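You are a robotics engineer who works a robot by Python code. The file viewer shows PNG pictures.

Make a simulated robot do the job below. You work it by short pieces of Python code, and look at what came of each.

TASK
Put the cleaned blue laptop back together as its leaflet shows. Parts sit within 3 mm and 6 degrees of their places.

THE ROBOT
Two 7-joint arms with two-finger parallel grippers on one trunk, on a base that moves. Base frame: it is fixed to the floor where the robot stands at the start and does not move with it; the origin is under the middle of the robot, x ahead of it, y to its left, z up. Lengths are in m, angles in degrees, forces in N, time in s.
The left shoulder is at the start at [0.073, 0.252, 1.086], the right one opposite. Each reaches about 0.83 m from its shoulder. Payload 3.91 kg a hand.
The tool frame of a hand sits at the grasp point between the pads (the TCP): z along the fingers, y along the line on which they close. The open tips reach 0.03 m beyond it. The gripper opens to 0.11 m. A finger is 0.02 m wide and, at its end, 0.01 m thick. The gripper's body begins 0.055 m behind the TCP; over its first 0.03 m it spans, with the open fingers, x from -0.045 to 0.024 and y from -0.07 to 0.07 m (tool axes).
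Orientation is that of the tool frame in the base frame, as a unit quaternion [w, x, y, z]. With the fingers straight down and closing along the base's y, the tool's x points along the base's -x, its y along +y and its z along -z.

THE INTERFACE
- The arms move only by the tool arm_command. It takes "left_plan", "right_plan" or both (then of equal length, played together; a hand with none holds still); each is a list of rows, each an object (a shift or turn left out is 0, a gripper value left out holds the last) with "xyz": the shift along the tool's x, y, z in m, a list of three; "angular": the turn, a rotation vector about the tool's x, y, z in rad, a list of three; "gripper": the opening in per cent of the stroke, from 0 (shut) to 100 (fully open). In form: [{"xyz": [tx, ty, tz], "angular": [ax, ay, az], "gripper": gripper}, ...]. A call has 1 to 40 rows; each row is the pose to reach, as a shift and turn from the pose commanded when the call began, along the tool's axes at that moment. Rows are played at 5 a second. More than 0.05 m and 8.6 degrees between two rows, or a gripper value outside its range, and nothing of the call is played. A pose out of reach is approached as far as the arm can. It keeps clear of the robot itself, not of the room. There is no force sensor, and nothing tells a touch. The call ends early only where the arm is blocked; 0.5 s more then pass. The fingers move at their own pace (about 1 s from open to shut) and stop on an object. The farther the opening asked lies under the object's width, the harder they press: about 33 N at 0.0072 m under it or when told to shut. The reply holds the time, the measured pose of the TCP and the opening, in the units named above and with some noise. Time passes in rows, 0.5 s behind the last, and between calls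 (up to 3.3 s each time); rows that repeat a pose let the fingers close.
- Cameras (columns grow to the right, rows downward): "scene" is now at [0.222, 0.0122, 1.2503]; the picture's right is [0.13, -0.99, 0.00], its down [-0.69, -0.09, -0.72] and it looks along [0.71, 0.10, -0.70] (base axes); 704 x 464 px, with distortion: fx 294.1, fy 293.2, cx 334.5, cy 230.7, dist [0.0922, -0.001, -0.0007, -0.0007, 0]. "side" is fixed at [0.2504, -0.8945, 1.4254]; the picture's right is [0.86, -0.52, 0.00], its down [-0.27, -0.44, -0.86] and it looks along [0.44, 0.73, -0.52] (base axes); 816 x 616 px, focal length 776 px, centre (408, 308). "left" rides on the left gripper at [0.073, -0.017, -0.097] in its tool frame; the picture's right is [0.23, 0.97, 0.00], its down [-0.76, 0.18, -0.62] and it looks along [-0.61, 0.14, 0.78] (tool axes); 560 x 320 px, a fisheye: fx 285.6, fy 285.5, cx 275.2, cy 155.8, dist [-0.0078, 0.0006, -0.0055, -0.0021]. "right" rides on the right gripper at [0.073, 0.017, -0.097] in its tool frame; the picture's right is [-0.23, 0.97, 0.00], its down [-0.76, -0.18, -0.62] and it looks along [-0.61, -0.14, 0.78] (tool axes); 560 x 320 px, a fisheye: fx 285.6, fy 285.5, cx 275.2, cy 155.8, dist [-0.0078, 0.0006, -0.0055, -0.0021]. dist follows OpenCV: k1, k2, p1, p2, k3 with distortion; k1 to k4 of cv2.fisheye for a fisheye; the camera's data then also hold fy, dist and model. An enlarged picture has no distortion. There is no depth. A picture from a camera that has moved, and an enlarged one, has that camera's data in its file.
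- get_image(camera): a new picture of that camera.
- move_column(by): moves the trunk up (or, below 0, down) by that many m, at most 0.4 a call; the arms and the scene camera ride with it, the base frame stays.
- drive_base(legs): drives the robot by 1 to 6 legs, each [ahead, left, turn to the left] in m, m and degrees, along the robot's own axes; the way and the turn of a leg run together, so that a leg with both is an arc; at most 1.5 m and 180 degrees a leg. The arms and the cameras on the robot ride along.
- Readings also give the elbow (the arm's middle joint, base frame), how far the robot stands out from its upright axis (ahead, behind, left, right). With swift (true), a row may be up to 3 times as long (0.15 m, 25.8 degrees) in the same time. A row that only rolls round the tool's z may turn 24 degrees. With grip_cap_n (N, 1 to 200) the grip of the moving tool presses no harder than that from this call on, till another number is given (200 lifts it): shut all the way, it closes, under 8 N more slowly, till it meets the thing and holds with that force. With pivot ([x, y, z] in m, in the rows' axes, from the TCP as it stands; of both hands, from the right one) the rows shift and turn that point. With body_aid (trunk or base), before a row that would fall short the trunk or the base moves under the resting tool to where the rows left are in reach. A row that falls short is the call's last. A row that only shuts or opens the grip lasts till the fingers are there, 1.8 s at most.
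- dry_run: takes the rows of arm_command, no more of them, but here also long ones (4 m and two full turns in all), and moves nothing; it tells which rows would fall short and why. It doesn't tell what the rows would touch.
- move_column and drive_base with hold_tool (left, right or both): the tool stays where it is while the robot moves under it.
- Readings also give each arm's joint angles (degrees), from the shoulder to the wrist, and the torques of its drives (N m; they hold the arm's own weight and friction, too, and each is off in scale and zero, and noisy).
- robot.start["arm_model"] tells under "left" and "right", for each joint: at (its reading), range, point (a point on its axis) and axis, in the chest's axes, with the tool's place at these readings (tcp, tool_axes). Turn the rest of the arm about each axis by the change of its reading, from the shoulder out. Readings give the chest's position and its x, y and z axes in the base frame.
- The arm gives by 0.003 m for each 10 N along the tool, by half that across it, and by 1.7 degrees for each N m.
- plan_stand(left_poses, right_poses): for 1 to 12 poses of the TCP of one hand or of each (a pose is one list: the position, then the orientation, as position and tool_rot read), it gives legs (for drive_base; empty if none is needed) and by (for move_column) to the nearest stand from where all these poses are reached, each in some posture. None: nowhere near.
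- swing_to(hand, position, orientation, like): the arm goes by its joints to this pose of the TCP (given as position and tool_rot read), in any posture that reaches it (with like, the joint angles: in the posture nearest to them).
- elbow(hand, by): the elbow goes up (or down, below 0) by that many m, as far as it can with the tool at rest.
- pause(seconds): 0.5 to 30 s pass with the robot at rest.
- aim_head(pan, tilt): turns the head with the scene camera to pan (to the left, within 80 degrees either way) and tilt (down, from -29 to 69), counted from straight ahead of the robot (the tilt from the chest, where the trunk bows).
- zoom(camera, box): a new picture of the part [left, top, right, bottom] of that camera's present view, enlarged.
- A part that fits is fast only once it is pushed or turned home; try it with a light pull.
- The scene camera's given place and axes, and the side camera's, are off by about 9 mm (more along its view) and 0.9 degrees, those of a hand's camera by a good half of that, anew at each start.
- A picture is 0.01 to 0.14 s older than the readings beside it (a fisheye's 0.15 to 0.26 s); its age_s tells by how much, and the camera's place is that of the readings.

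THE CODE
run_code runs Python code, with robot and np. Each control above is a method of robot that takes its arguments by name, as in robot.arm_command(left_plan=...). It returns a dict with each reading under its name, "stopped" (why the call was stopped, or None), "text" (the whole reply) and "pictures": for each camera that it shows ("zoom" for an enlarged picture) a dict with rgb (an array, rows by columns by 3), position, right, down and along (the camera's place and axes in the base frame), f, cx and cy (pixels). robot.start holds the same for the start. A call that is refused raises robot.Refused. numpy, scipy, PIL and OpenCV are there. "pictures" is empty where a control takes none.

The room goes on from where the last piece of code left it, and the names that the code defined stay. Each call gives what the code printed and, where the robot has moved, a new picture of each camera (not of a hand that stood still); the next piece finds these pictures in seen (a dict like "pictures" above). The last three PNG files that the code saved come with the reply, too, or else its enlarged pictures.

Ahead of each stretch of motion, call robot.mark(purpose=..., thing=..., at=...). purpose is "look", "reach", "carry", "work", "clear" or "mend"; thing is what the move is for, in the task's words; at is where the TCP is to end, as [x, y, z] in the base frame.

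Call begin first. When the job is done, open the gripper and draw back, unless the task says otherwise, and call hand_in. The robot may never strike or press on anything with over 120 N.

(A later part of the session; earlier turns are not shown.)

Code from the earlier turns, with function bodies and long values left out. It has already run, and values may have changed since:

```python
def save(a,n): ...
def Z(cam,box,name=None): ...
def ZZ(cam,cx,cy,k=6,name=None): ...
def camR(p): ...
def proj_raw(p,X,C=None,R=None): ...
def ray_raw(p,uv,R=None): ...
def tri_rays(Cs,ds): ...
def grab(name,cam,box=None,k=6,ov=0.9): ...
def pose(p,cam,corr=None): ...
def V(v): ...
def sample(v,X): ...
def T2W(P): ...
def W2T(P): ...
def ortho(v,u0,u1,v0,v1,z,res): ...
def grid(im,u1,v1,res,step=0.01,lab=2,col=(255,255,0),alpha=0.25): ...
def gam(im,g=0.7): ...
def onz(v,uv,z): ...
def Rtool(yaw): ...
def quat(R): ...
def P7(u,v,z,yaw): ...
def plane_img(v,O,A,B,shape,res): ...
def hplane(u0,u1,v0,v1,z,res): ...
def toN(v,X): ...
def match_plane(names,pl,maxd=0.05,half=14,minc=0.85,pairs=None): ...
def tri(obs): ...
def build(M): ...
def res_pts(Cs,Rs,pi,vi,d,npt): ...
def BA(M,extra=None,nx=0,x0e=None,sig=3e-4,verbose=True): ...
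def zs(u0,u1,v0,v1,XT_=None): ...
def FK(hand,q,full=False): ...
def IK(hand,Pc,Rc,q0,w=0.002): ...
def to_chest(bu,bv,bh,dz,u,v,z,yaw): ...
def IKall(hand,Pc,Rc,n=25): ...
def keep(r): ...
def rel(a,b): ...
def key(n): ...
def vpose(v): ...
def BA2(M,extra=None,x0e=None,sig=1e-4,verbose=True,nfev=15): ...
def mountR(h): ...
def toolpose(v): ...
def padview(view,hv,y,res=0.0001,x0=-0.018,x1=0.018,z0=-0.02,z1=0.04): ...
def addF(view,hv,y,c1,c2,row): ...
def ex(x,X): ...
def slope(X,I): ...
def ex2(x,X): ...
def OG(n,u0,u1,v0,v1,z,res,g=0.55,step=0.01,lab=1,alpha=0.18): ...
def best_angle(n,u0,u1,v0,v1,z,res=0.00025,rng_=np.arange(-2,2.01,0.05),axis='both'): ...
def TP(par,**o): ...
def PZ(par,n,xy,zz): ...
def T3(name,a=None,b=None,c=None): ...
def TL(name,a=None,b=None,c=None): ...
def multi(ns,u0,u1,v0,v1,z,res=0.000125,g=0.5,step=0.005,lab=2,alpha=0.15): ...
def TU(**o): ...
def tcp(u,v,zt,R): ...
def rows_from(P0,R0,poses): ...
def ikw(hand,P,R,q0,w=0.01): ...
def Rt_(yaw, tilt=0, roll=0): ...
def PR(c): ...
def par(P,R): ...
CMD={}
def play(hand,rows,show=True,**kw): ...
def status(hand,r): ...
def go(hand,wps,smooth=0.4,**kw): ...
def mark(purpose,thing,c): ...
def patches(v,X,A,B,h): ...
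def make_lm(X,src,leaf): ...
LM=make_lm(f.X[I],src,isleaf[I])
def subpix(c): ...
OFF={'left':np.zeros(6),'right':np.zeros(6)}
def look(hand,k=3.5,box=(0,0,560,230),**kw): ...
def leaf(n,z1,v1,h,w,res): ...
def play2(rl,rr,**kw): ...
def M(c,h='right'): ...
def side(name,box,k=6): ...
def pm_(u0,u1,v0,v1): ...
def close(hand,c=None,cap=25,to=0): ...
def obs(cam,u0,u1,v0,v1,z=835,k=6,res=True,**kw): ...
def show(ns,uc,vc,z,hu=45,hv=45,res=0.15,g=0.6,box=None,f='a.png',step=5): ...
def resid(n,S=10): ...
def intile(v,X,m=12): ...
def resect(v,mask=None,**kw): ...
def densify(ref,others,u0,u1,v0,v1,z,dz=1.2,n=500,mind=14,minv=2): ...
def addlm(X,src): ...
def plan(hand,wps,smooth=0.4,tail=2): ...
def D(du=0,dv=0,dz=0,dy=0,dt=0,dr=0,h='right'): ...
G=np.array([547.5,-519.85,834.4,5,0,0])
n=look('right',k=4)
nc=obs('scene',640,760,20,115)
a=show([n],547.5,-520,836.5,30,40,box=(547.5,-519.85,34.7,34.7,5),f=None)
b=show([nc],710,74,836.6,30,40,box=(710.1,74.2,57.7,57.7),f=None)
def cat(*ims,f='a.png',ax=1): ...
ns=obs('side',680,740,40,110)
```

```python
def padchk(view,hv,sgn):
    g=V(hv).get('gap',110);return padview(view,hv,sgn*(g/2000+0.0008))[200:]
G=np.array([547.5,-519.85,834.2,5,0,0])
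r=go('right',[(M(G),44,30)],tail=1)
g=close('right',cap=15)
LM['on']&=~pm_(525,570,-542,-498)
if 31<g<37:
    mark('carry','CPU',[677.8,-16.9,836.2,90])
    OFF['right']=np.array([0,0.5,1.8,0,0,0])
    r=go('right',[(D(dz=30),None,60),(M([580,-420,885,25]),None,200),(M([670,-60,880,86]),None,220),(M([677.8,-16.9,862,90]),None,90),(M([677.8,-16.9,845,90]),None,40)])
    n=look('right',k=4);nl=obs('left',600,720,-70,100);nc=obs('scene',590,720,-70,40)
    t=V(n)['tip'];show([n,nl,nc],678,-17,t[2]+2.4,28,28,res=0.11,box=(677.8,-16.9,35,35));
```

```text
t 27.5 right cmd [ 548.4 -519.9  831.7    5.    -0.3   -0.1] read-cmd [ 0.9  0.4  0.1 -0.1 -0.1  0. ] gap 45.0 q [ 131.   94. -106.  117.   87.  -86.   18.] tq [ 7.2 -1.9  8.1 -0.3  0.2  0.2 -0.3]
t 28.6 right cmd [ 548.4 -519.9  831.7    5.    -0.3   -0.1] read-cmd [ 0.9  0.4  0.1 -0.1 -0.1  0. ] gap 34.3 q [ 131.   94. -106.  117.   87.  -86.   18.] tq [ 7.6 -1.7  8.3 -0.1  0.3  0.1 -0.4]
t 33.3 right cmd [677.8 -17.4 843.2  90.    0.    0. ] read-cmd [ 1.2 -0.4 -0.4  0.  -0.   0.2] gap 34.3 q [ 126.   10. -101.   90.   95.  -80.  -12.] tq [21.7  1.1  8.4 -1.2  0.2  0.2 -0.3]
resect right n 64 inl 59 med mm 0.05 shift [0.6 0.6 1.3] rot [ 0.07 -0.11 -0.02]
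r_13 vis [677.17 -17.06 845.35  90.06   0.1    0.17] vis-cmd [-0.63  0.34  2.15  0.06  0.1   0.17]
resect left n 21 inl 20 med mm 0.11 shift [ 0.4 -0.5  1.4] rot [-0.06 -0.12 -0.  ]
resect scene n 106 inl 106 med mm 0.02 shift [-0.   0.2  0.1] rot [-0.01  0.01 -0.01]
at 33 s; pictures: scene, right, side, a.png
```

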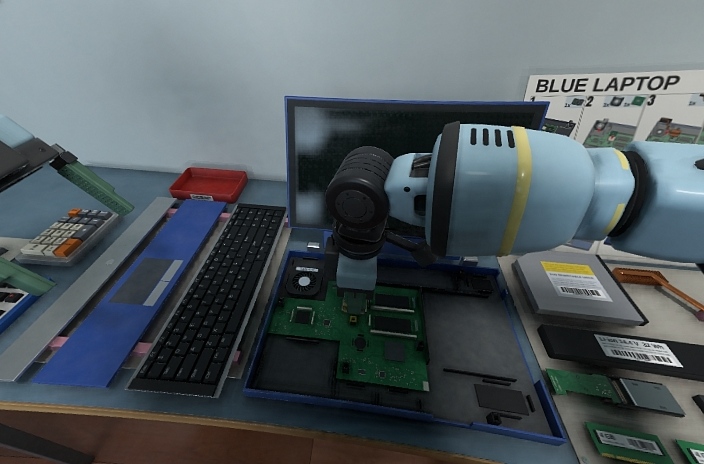

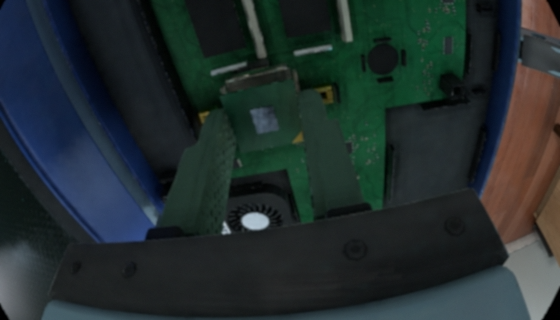

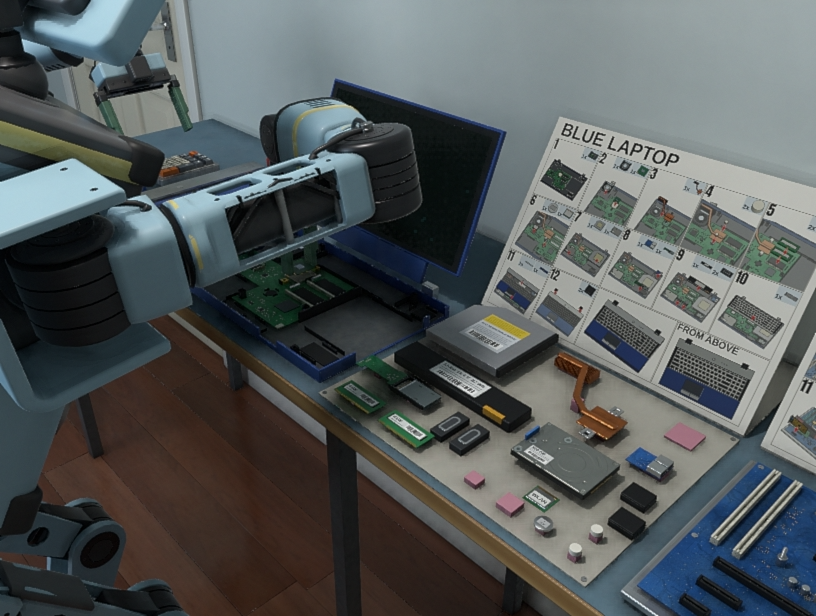

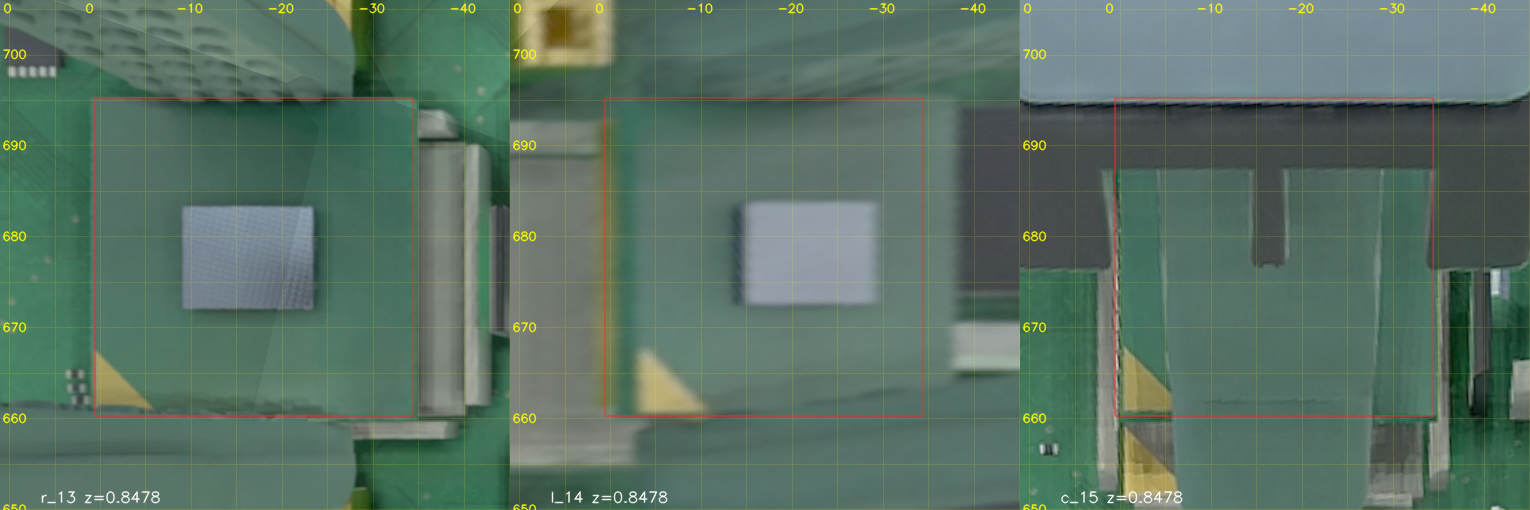

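```python
r=go('right',[(D(0.2,0.35,-8.9),None,20)],tail=1)
mark('clear','CPU',D(dz=30))
r=play('right',np.array([np.r_[CMD['right'],40]]))
n=look('right',k=4);nl=obs('left',600,720,-70,100);nc=obs('scene',590,720,-70,40)
show([n,nl,nc],678,-17,835,28,28,res=0.11,box=(677.8,-16.9,35,35));
show(['r_1','scene0','side0'],742,-520,841,70,80,res=0.25,f='b.png',step=10);
side('s_hs',[545,340,640,445]);save(gam(V('side0')['base']['rgb'][:8,:8]),'c.png')
p=ZZ('side',592,400,6);save(gam(p['rgb'],0.7),'c.png')
```

```text
t 34.9 right cmd [678.  -17.  834.3  90.    0.    0. ] read-cmd [ 0.1  1.5  0.4  0.  -0.  -0. ] gap 34.2 q [ 126.   10. -101.   90.   95.  -80.  -12.] tq [20.6  1.   7.8 -1.6 -0.2  0.4 -0.4]
t 35.5 right cmd [678.  -17.  834.3  90.    0.    0. ] read-cmd [ 0.6 -0.   0.1  0.  -0.  -0. ] gap 39.8 q [ 126.   10. -101.   90.   95.  -80.  -12.] tq [19.9  1.   7.5 -0.8  0.5  0.1 -0.4]
resect right n 64 inl 60 med mm 0.05 shift [ 0.  -0.3  0.3] rot [ 0.08 -0.09 -0.04]
r_16 vis [678.15 -16.77 836.44  90.02   0.02   0.1 ] vis-cmd [0.15 0.28 2.14 0.02 0.02 0.1 ]
resect left n 22 inl 21 med mm 0.11 shift [ 0.5 -0.5  1.5] rot [-0.05 -0.1   0.02]
resect scene n 104 inl 104 med mm 0.02 shift [-0.2  0.1 -0. ] rot [-0.01 -0.02 -0.01]
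at 36 s; pictures: scene, right, side, a.png, b.png, c.png
```

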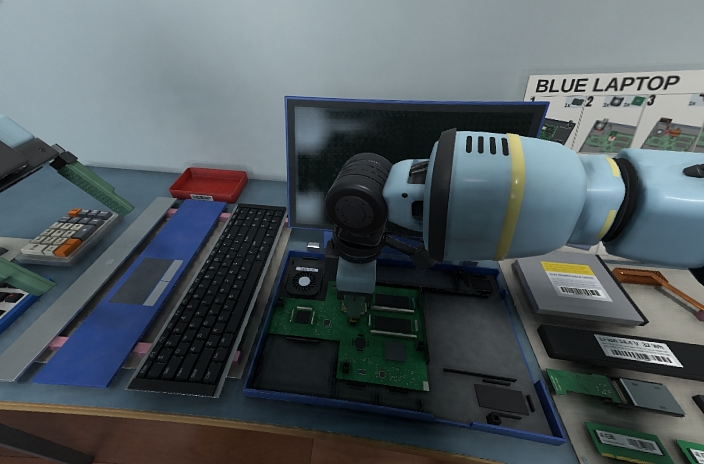

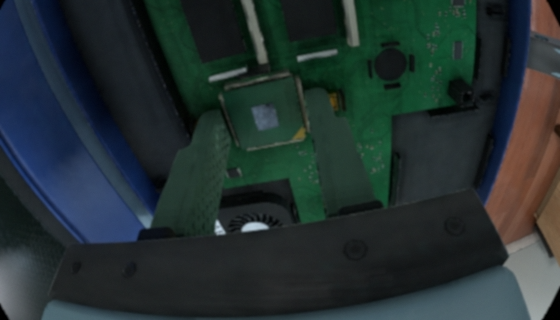

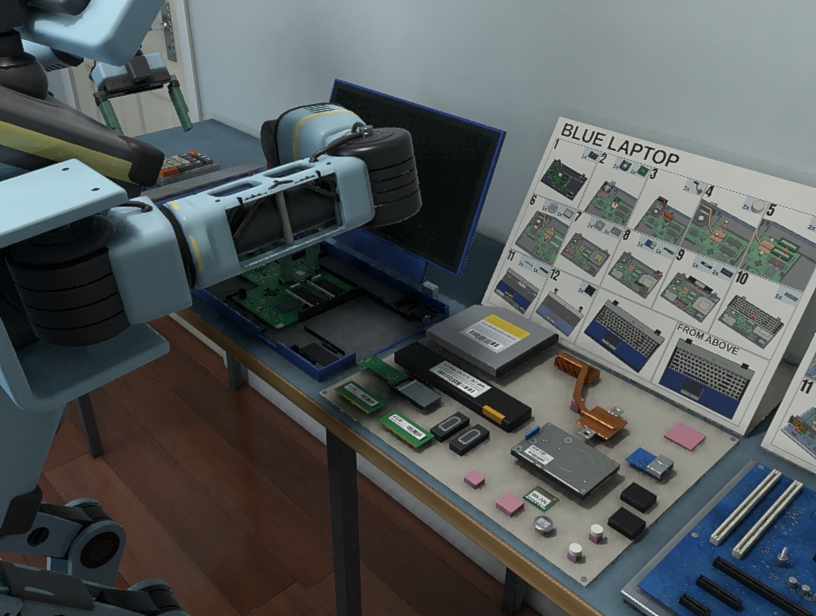

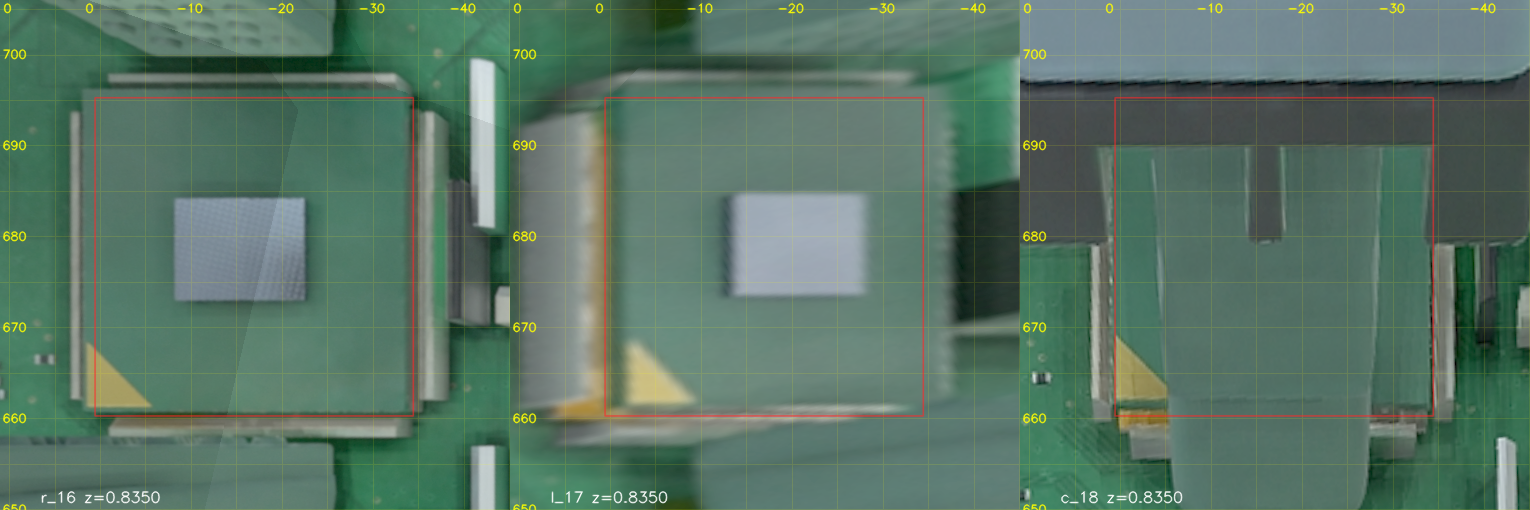

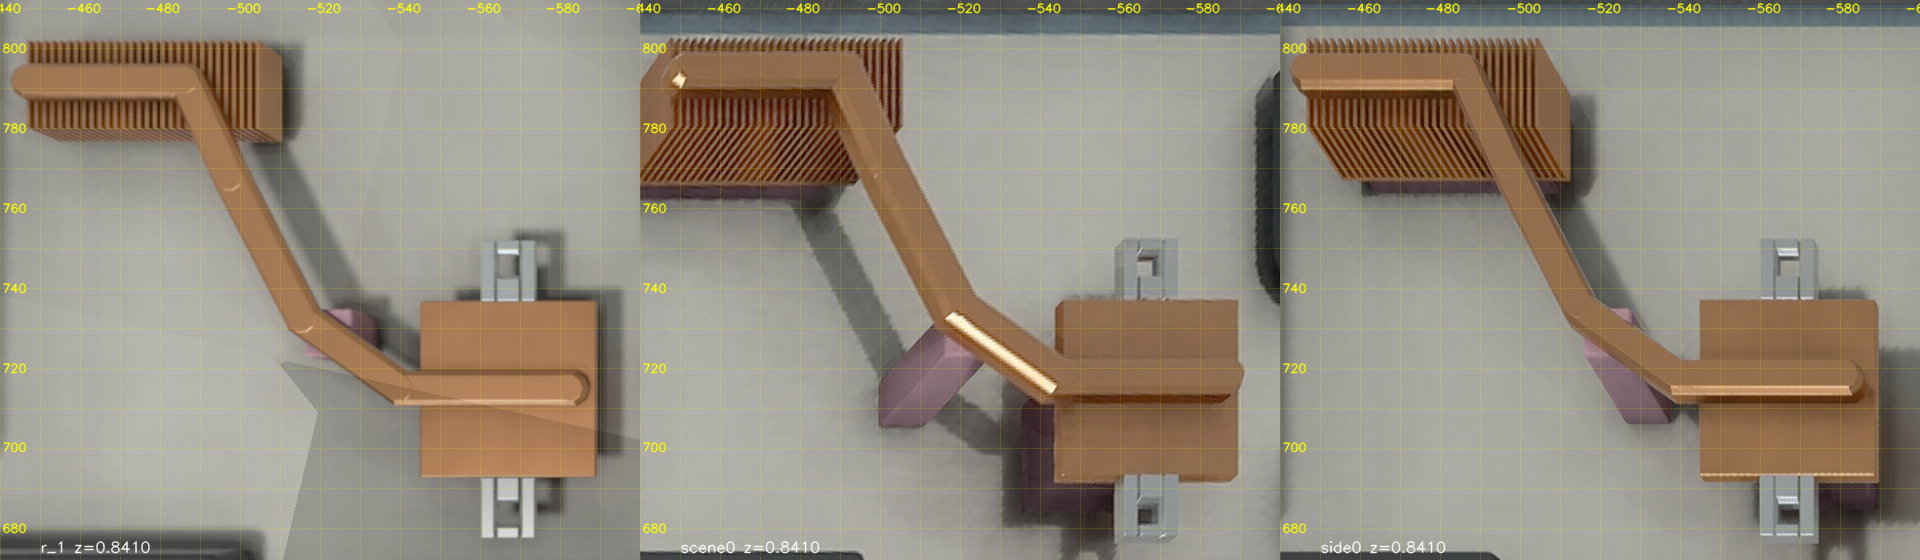

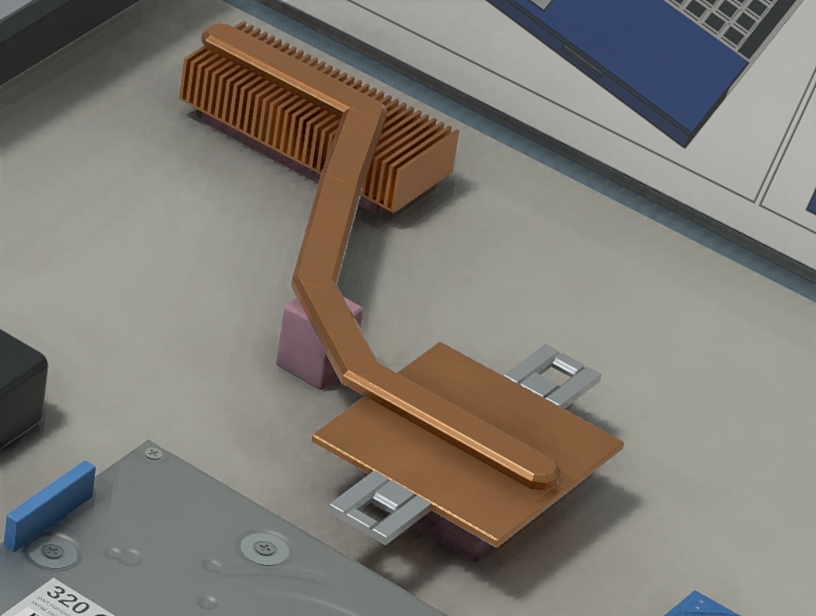

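```python
ns=obs('side',655,700,-40,5);ns2=obs('side',530,565,-535,-505)
cat(show([ns,'r_16'],678,-17,836,22,24,res=0.1,box=(677.8,-16.9,35,35),f=None),show([ns2,'scene0'],545,-520,833,22,20,res=0.1,f=None));
cat(gam(V(ns)['tiles'][0]['rgb'],0.7),f='b.png');
```

```text
at 36 s; pictures: a.png, b.png
```

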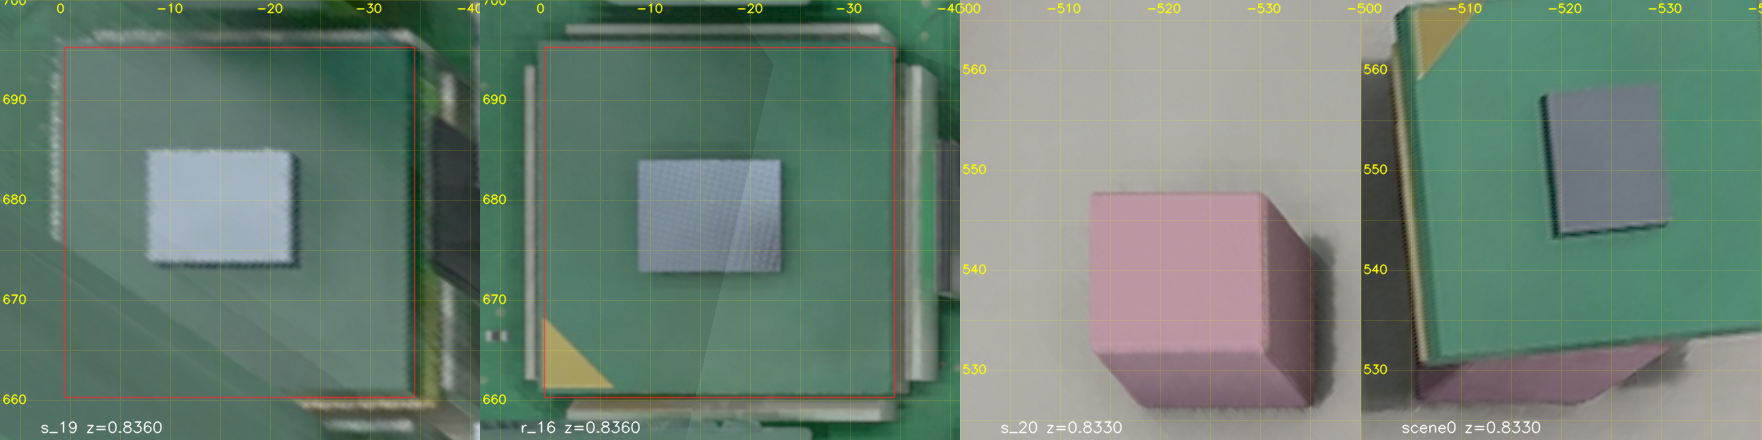

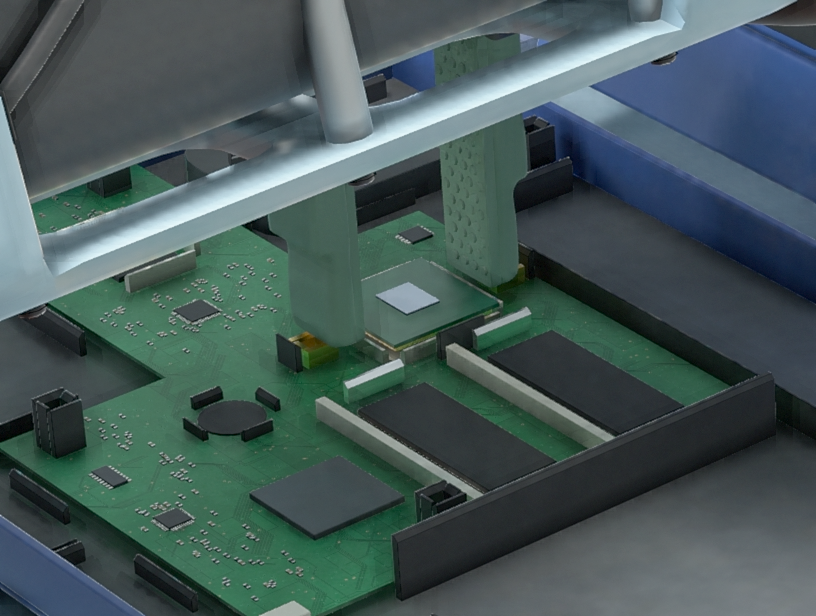

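```python
mark('work','CPU',[677.8,-16.9,836.8,90])
r=go('right',[(D(dz=4),40,20),(D(dz=4.5),4,0.7),(D(dz=-3.2),4,12)],tail=1,grip_cap_n=200)
n=look('right',k=4);ns=obs('side',655,700,-40,5)
cat(show([ns,n],678,-17,836,22,24,res=0.1,box=(677.8,-16.9,35,35),f=None),gam(V(ns)['tiles'][0]['rgb'][150:500,200:650],0.7));
```

```text
t 38.2 right cmd [678.  -17.  831.1  90.    0.    0. ] read-cmd [0.1 0.5 3.8 0.  0.1 0.3] gap 4.5 q [ 125.   10. -101.   90.   94.  -80.  -12.] tq [17.6  0.8  5.6 -0.9  0.2  0.4 -0.3]
resect right n 63 inl 58 med mm 0.03 shift [ 1.3 -1.  -0.7] rot [ 0.05 -0.05  0.01]
r_21 vis [677.43 -16.82 836.27  90.05   0.02   0.15] vis-cmd [-0.57  0.23  5.17  0.05  0.02  0.15]
at 38 s; pictures: scene, right, side, a.png
```

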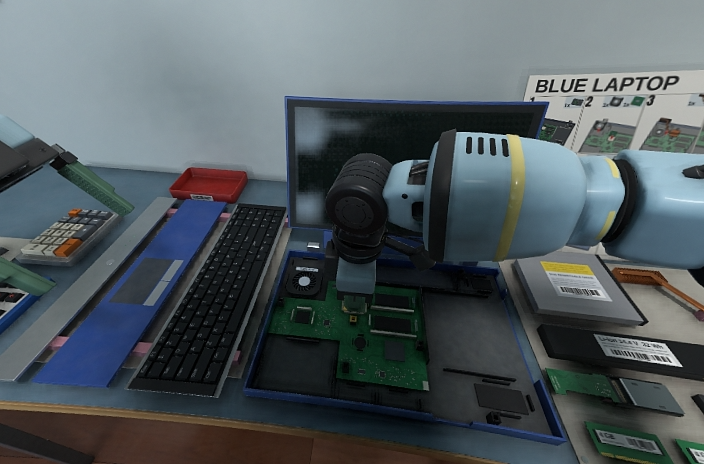

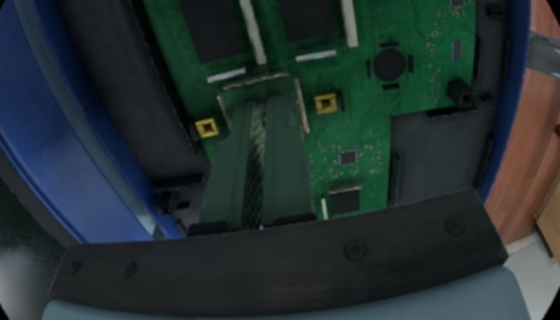

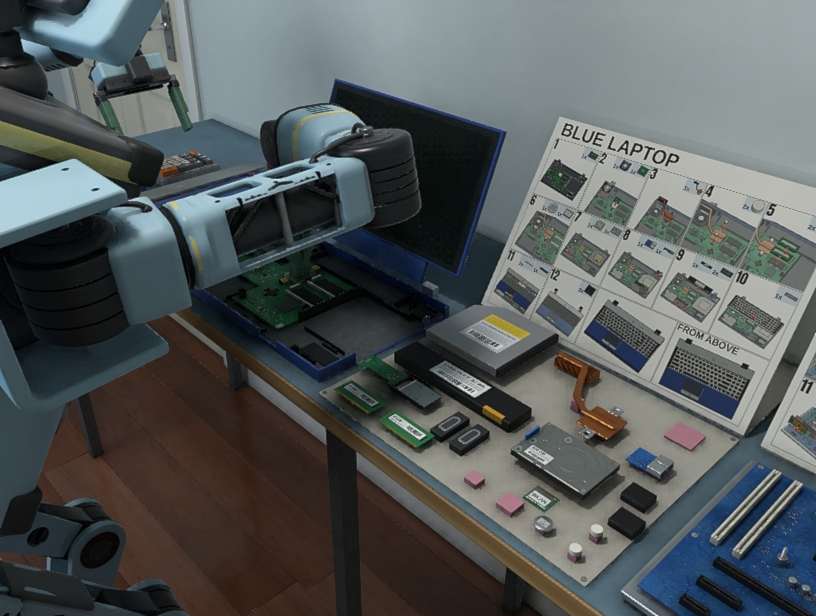

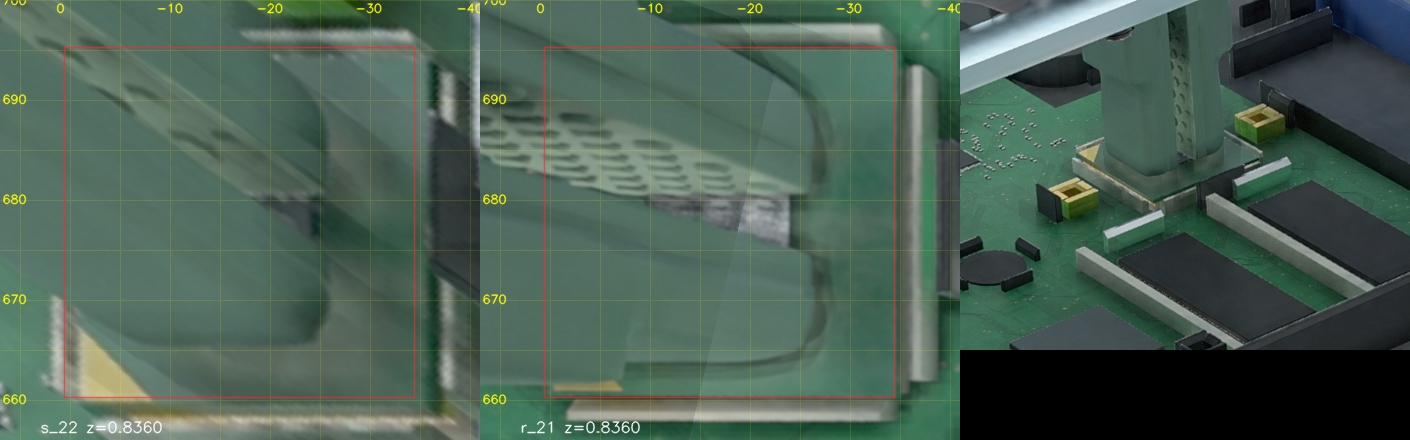

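```python
r=go('right',[(D(dz=-3),4,12)],tail=1)
n=look('right',k=4);ns=obs('side',655,700,-40,5)
a=show([ns,n],678,-17,835,22,24,res=0.1,box=(677.8,-16.9,35,35),f=None)
OFF['right']=np.array([-0.2,0.4,2.0,0,0,0])
mark('work','fan',[710,74,836.5,90])
r=go('right',[(M([677.8,-16.9,850,90]),4,60),(M([710,74,850,90]),30,140),(M([710,74,839,90]),30,40),(M([710,74,832.5,90]),30,15)],tail=1)
n=look('right',k=4);ns=obs('side',680,740,40,110);nc=obs('scene',640,720,-50,60)
cat(a,show([ns,n],710,74,836.5,33,33,res=0.15,box=(710.1,74.2,57.7,57.7),f=None));
```

```text
t 39.5 right cmd [678.  -17.  828.1  90.    0.    0. ] read-cmd [0.1 0.5 6.7 0.  0.1 0.3] gap 4.5 q [ 125.   10. -101.   90.   94.  -80.  -12.] tq [15.8  0.5  4.2 -0.7  0.2  0.6 -0.3]
resect right n 61 inl 56 med mm 0.03 shift [ 1.3 -1.  -0.8] rot [ 0.06 -0.08  0.01]
r_23 vis [677.44 -16.81 836.14  90.05   0.03   0.21] vis-cmd [-0.56  0.24  8.04  0.05  0.03  0.21]
t 42.2 right cmd [710.2  73.6 830.5  90.    0.    0. ] read-cmd [ 0.8  0.7  4.3  0.  -0.1  0.1] gap 29.5 q [ 123.   -8. -100.   64.   97.  -82.  -20.] tq [17.4  0.9  4.2 -0.8  0.2  0.6 -0.3]
resect right n 63 inl 60 med mm 0.07 shift [0.4 0.1 0.2] rot [ 0.08 -0.05 -0.01]
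r_25 vis [709.92  73.75 836.89  90.01   0.    -0.01] vis-cmd [-0.28  0.15  6.39  0.01  0.   -0.01]
resect scene n 115 inl 115 med mm 0.02 shift [0.1 0.2 0.2] rot [-0.02  0.02 -0.  ]
at 42 s; pictures: scene, right, side, a.png
```

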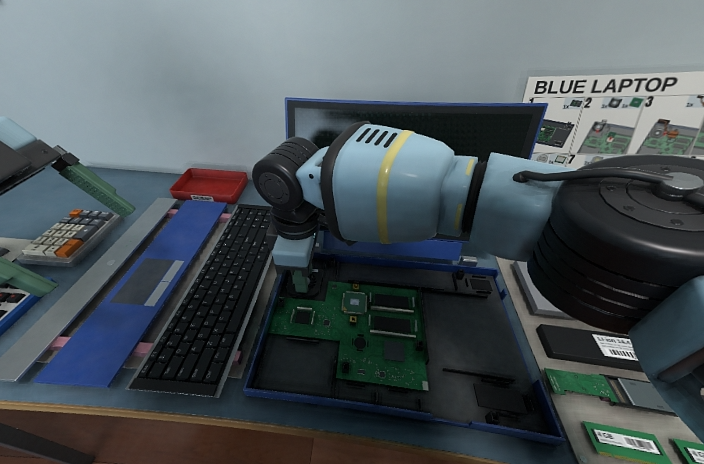

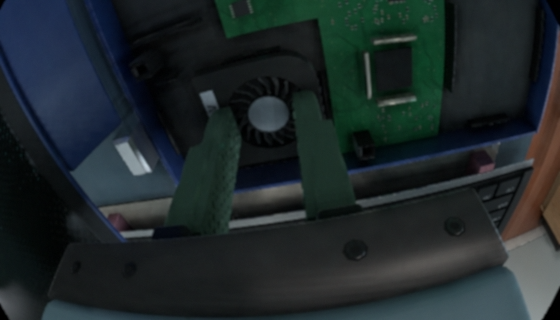

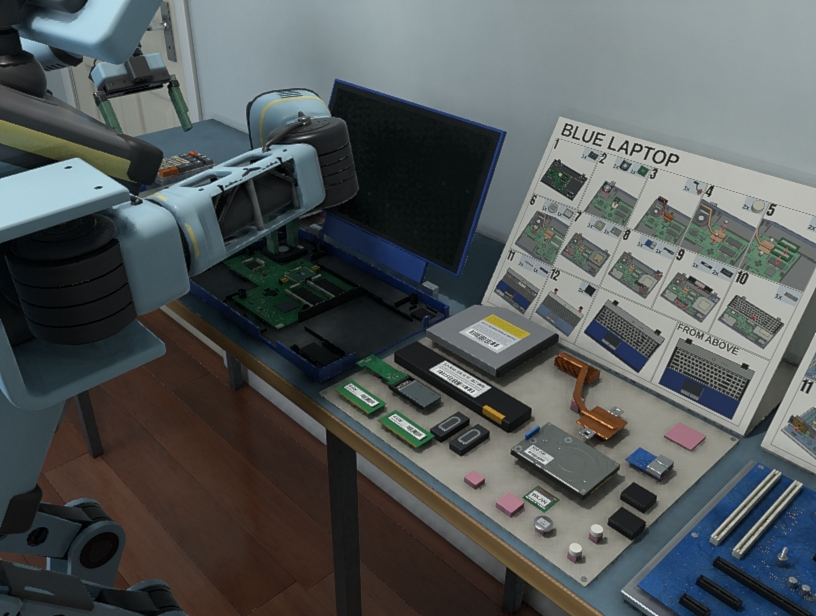

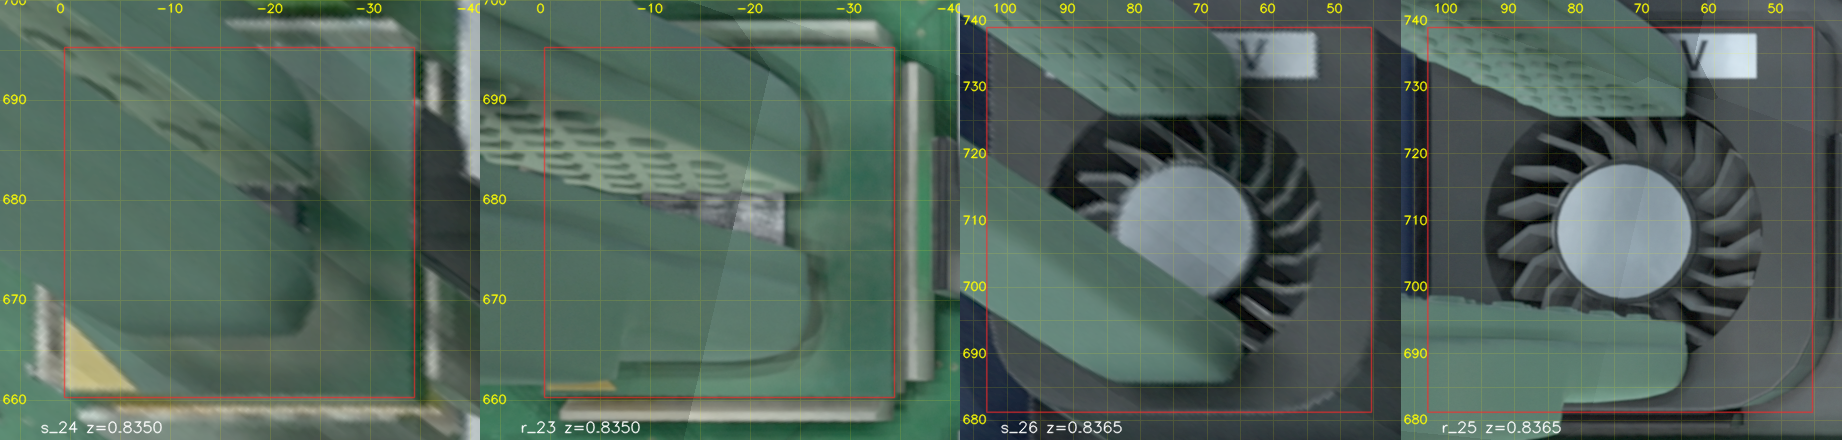

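```python
OFF['right']=np.array([-0.3,0,2.0,0,0,0])
G=np.array([748,-509,839.9,25.8,0,0])
mark('reach','heat sink',G)
r=go('right',[(M([710,74,872,90]),30,80),(M([705,-100,892,70]),22,220),(M([740,-480,888,28]),20,220),(M([748,-509,870,25.8]),20,100),(M([748,-509,852,25.8]),20,40)])
n=look('right',k=4);nc=obs('scene',640,720,-50,60);nl=obs('left',600,720,-70,100)
cat(show([n],748,-515,843,55,65,res=0.2,box=(748,-509,20,8,25.8),f=None),show([nc,nl],678,-17,835,24,24,res=0.11,box=(677.8,-16.9,35,35),f=None));
```

```text
t 47.1 right cmd [ 748.3 -509.   850.    25.8    0.     0. ] read-cmd [ 1.3  0.7  0.8 -0.1 -0.  -0.3] gap 20.6 q [ 128.   59. -105.   74.   96.  -83.  -13.] tq [19.  -0.6  8.  -1.   0.2  0.2 -0.4]
resect right n 171 inl 170 med mm 0.05 shift [0.  0.  1.2] rot [ 0.07 -0.13 -0.08]
r_28 vis [ 748.11 -508.62  852.51   25.7    -0.02   -0.26] vis-cmd [-0.19  0.38  2.51 -0.1  -0.02 -0.26]
resect scene n 115 inl 115 med mm 0.01 shift [-0.1  0.1  0.1] rot [-0.01  0.01 -0.  ]
resect left n 35 inl 32 med mm 0.09 shift [-1.2 -0.7  1.1] rot [-0.07  0.04  0.03]
at 47 s; pictures: scene, right, side, a.png
```

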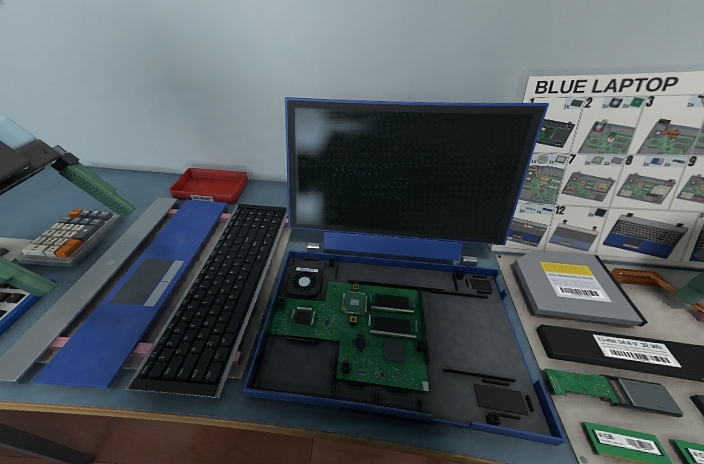

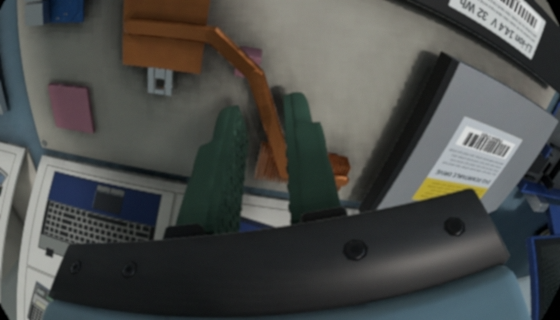

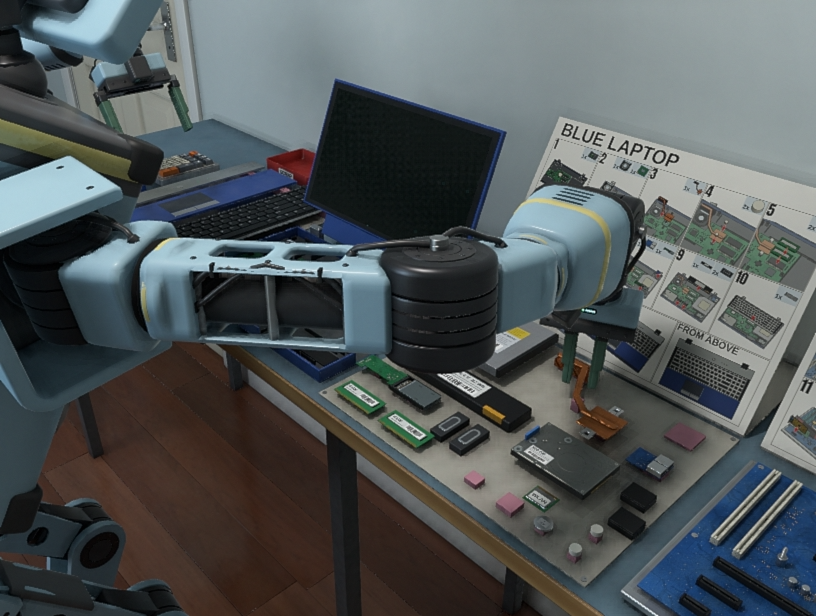

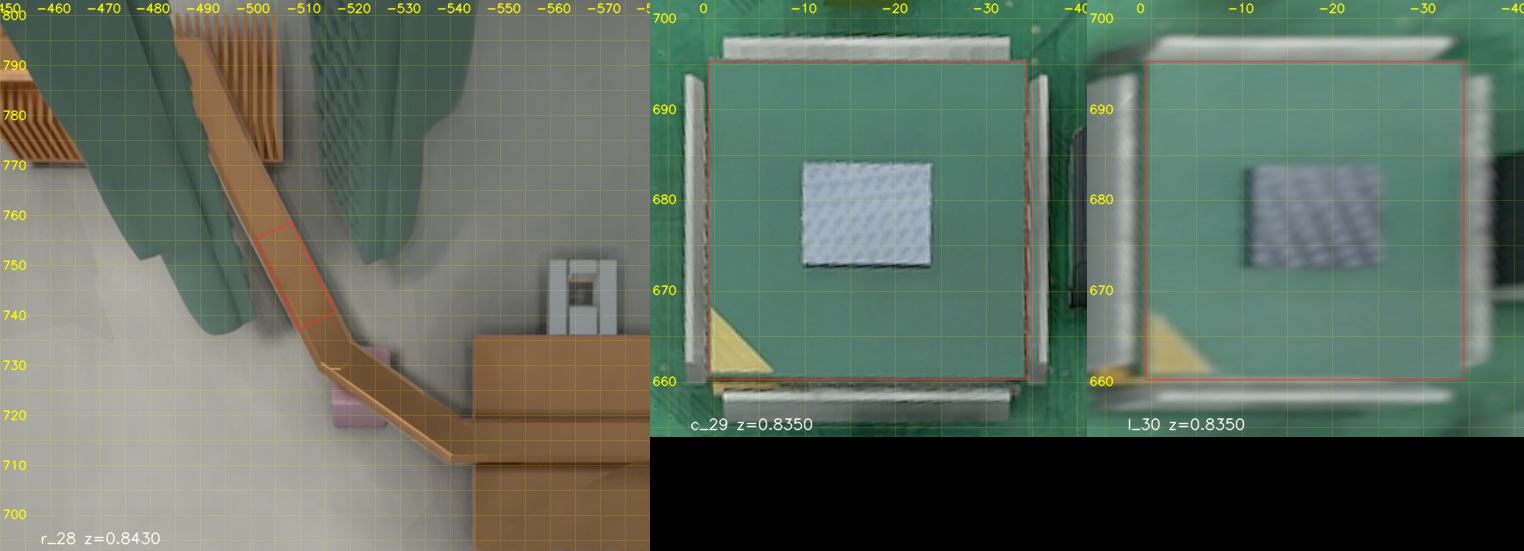

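```python
G=np.array([748,-508.8,840.3,25.8,0,0])
r=go('right',[(M(G),18,30)],tail=1)
g=close('right',cap=200)
LM['on']&=~pm_(670,810,-595,-440)
if 4<g<10:
    mark('carry','heat sink',[710.8,41.5,837,25.8])
    OFF['right']=np.array([-0.2,0.4,2.0,0,0,0])
    r=go('right',[(D(dz=12),None,30),(M([740,-505,885,25.8]),None,80),(M([708,-380,895,25.8]),None,180),(M([708,10,890,25.8]),None,200),(M([710.8,41.5,872,25.8]),None,80),(M([710.8,41.5,853,25.8]),None,40)])
    n=look('right',k=4);nl=obs('left',600,770,-70,110);nc=obs('scene',600,780,-60,110);ns=obs('side',640,770,-40,110)
    t=V(n)['tip'];show([n,nl,nc,ns],705,33,t[2]+0.6,72,80,res=0.33,step=10,box=[(677.8,-16.9,44,44),(753.7,74.8,22,58.5),(677.8,-16.9,74,13.5)]);
```

```text
t 48.6 right cmd [ 748.2 -509.2  837.8   25.9    0.     0.3] read-cmd [ 0.6 -0.4  0.3 -0.2 -0.1 -0. ] gap 19.1 q [ 127.   60. -105.   74.   95.  -82.  -12.] tq [19.1 -0.5  7.9 -1.1  0.2  0.1 -0.4]
t 49.6 right cmd [ 748.2 -509.2  837.8   25.9    0.     0.3] read-cmd [ 0.7 -0.   0.3 -0.2  0.1  0.1] gap 8.1 q [ 126.   60. -105.   75.   95.  -81.  -12.] tq [19.3  0.2  7.9 -0.6  0.2  0.1 -0.4]
t 55.1 right cmd [711.   41.1 851.   25.8   0.    0. ] read-cmd [ 0.5 -0.1  0.7 -0.1  0.2 -0.2] gap 8.1 q [ 126.   -2. -100.   72.   98.  -81.   46.] tq [22.6  1.7  7.8 -1.4  0.2  0.2 -0.4]
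resect right n 58 inl 55 med mm 0.05 shift [-1.4  0.4  1.6] rot [ 0.09 -0.07  0.  ]
r_31 vis [710.5   41.56 853.31  25.7    0.25  -0.04] vis-cmd [-0.5   0.46  2.31 -0.1   0.25 -0.04]
resect left n 22 inl 21 med mm 0.11 shift [-0.8 -0.3  1.2] rot [-0.07  0.   -0.03]
resect scene n 113 inl 113 med mm 0.02 shift [-0.  -0.   0.2] rot [0.   0.01 0.01]
at 55 s; pictures: scene, right, side, a.png
```

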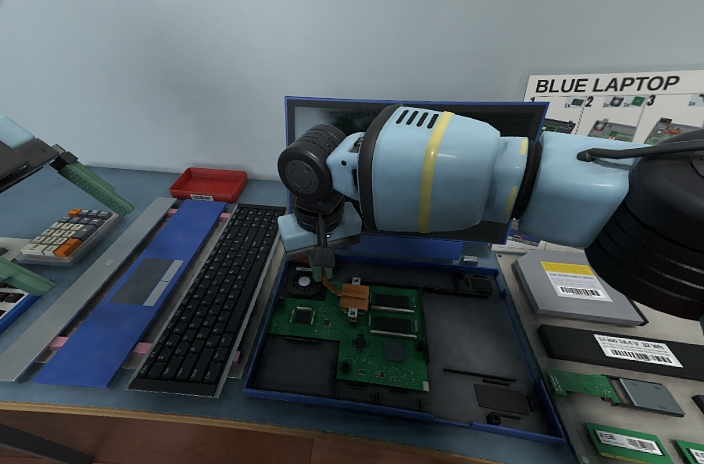

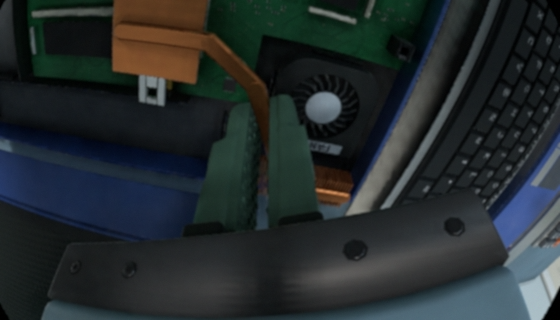

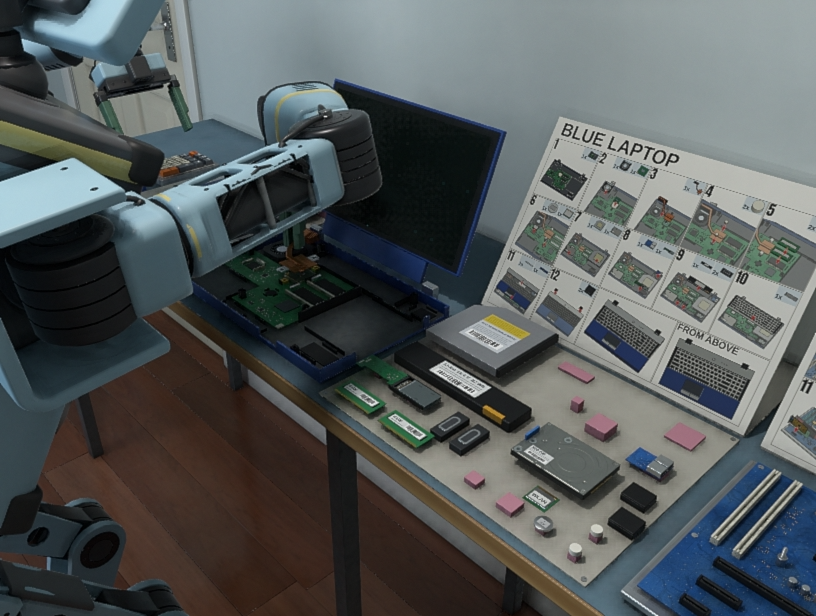

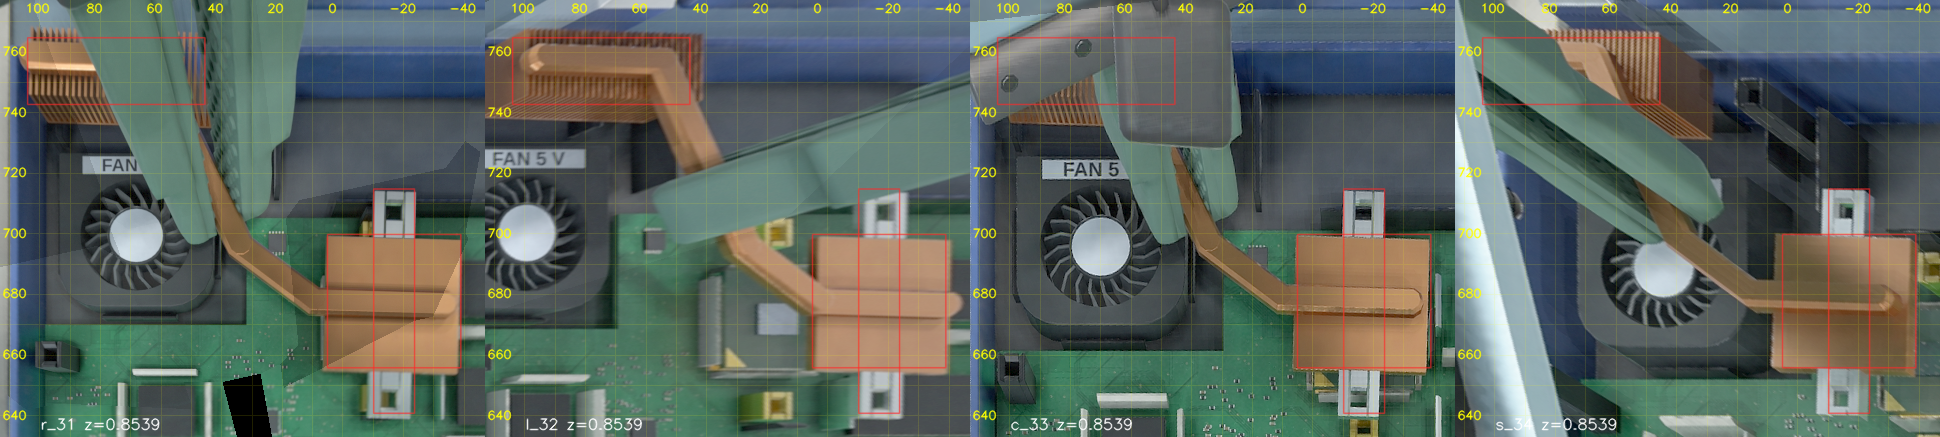

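```python
a=show([n,nl,nc,ns],677.8,-16.9,854.5,40,28,res=0.125,box=[(677.8,-16.9,44,44),(708.9,-16.9,5,5),(646.7,-16.9,5,5)],f=None)
b=show([nl,ns,n],753.7,74.5,855,20,37,res=0.125,box=[(753.7,74.5,22,58.5)],f=None)
cat(a,b,ax=0);
```

```text
at 55 s; pictures: a.png
```

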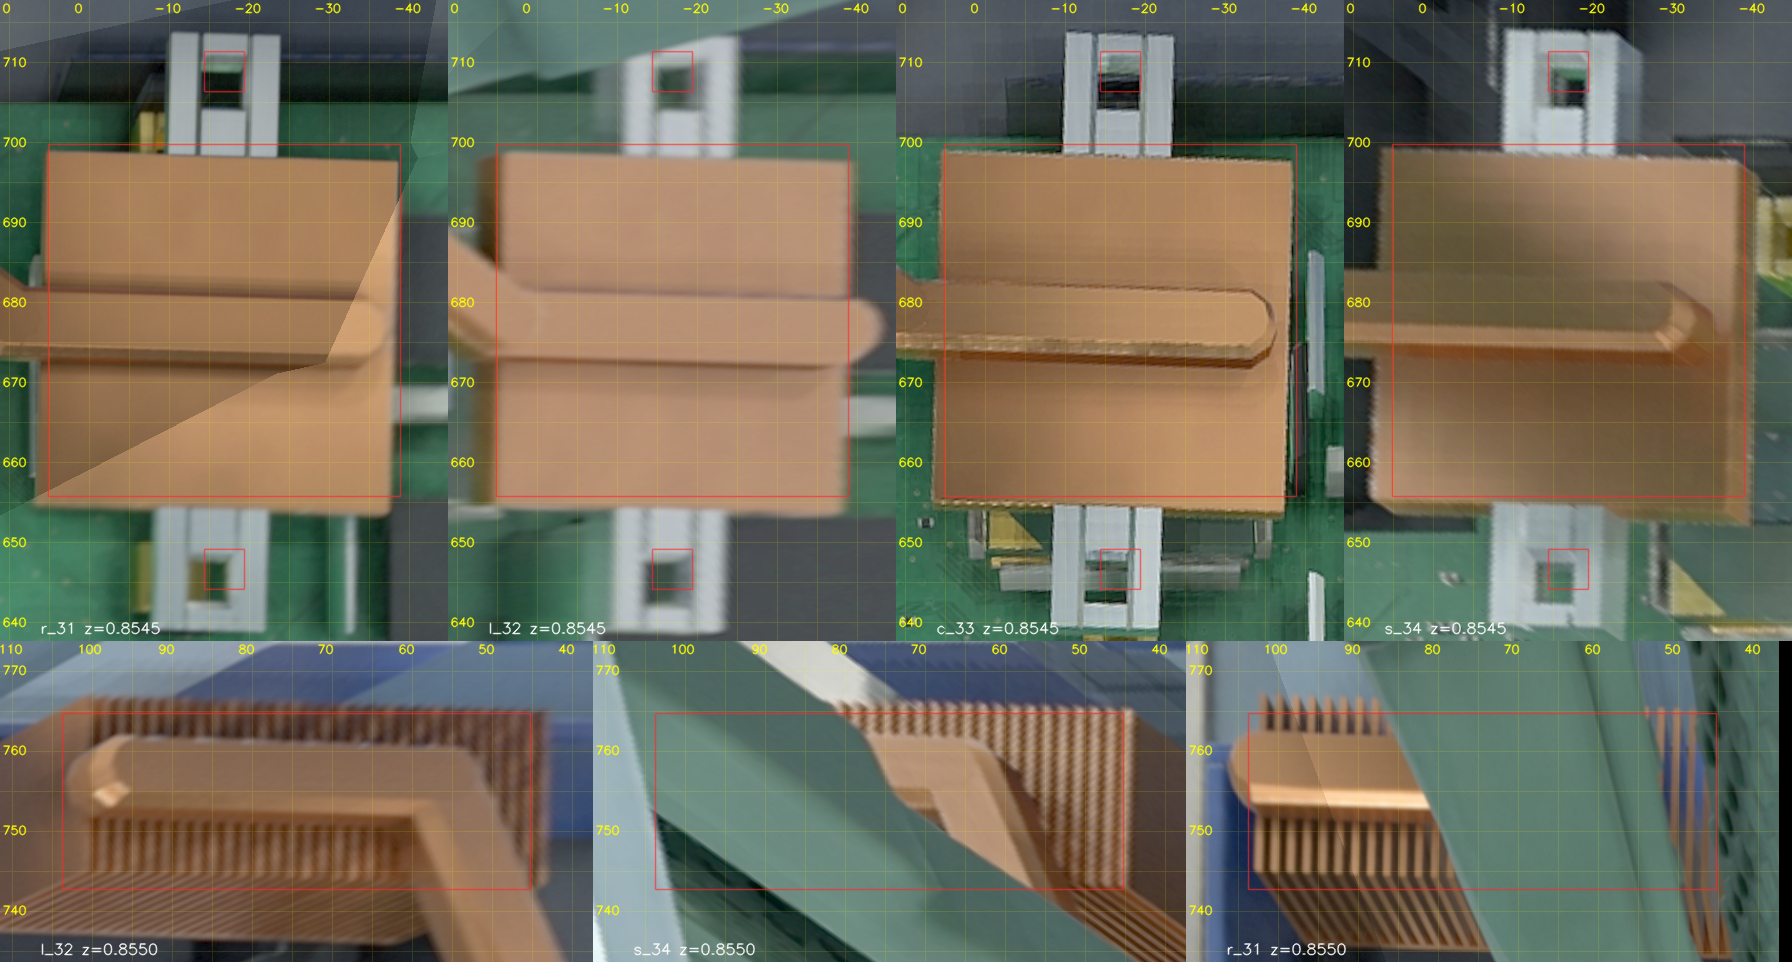

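```python
r=go('right',[(D(-0.1,0.05,-5,1.5),None,25),(D(-0.1,0.05,-15.9,1.5),None,20)])
n=look('right',k=4);nl=obs('left',600,770,-70,110);nc=obs('scene',600,780,-60,110)
a=show([n,nl,nc],677.8,-16.9,838.7,40,28,res=0.14,box=[(677.8,-16.9,44,44),(708.9,-16.9,5,5),(646.7,-16.9,5,5)],f=None)
b=show([nl,n],753.7,74.5,839.3,20,37,res=0.14,box=[(753.7,74.5,22,58.5)],f=None)
cat(a,b,ax=0);
```

```text
t 56.8 right cmd [710.9  41.2 835.1  27.3   0.    0. ] read-cmd [-1.1 -0.5  1.2  0.  -0.1  0.1] gap 8.1 q [ 125.   -2. -102.   71.   98.  -80.   44.] tq [22.1  1.   7.3 -1.1  0.4  0.1 -0.3]
resect right n 49 inl 48 med mm 0.05 shift [-0.3  1.4  0.6] rot [ 0.03 -0.04 -0.11]
r_35 vis [710.08  41.44 837.7   27.26  -0.02  -0.03] vis-cmd [-0.82  0.29  2.6  -0.04 -0.02 -0.03]
resect left n 24 inl 21 med mm 0.11 shift [-1.1 -0.4  1.5] rot [-0.04  0.02  0.02]
resect scene n 113 inl 113 med mm 0.02 shift [-0.1  0.1  0.2] rot [-0.02 -0.    0.01]
at 57 s; pictures: scene, right, side, a.png
```

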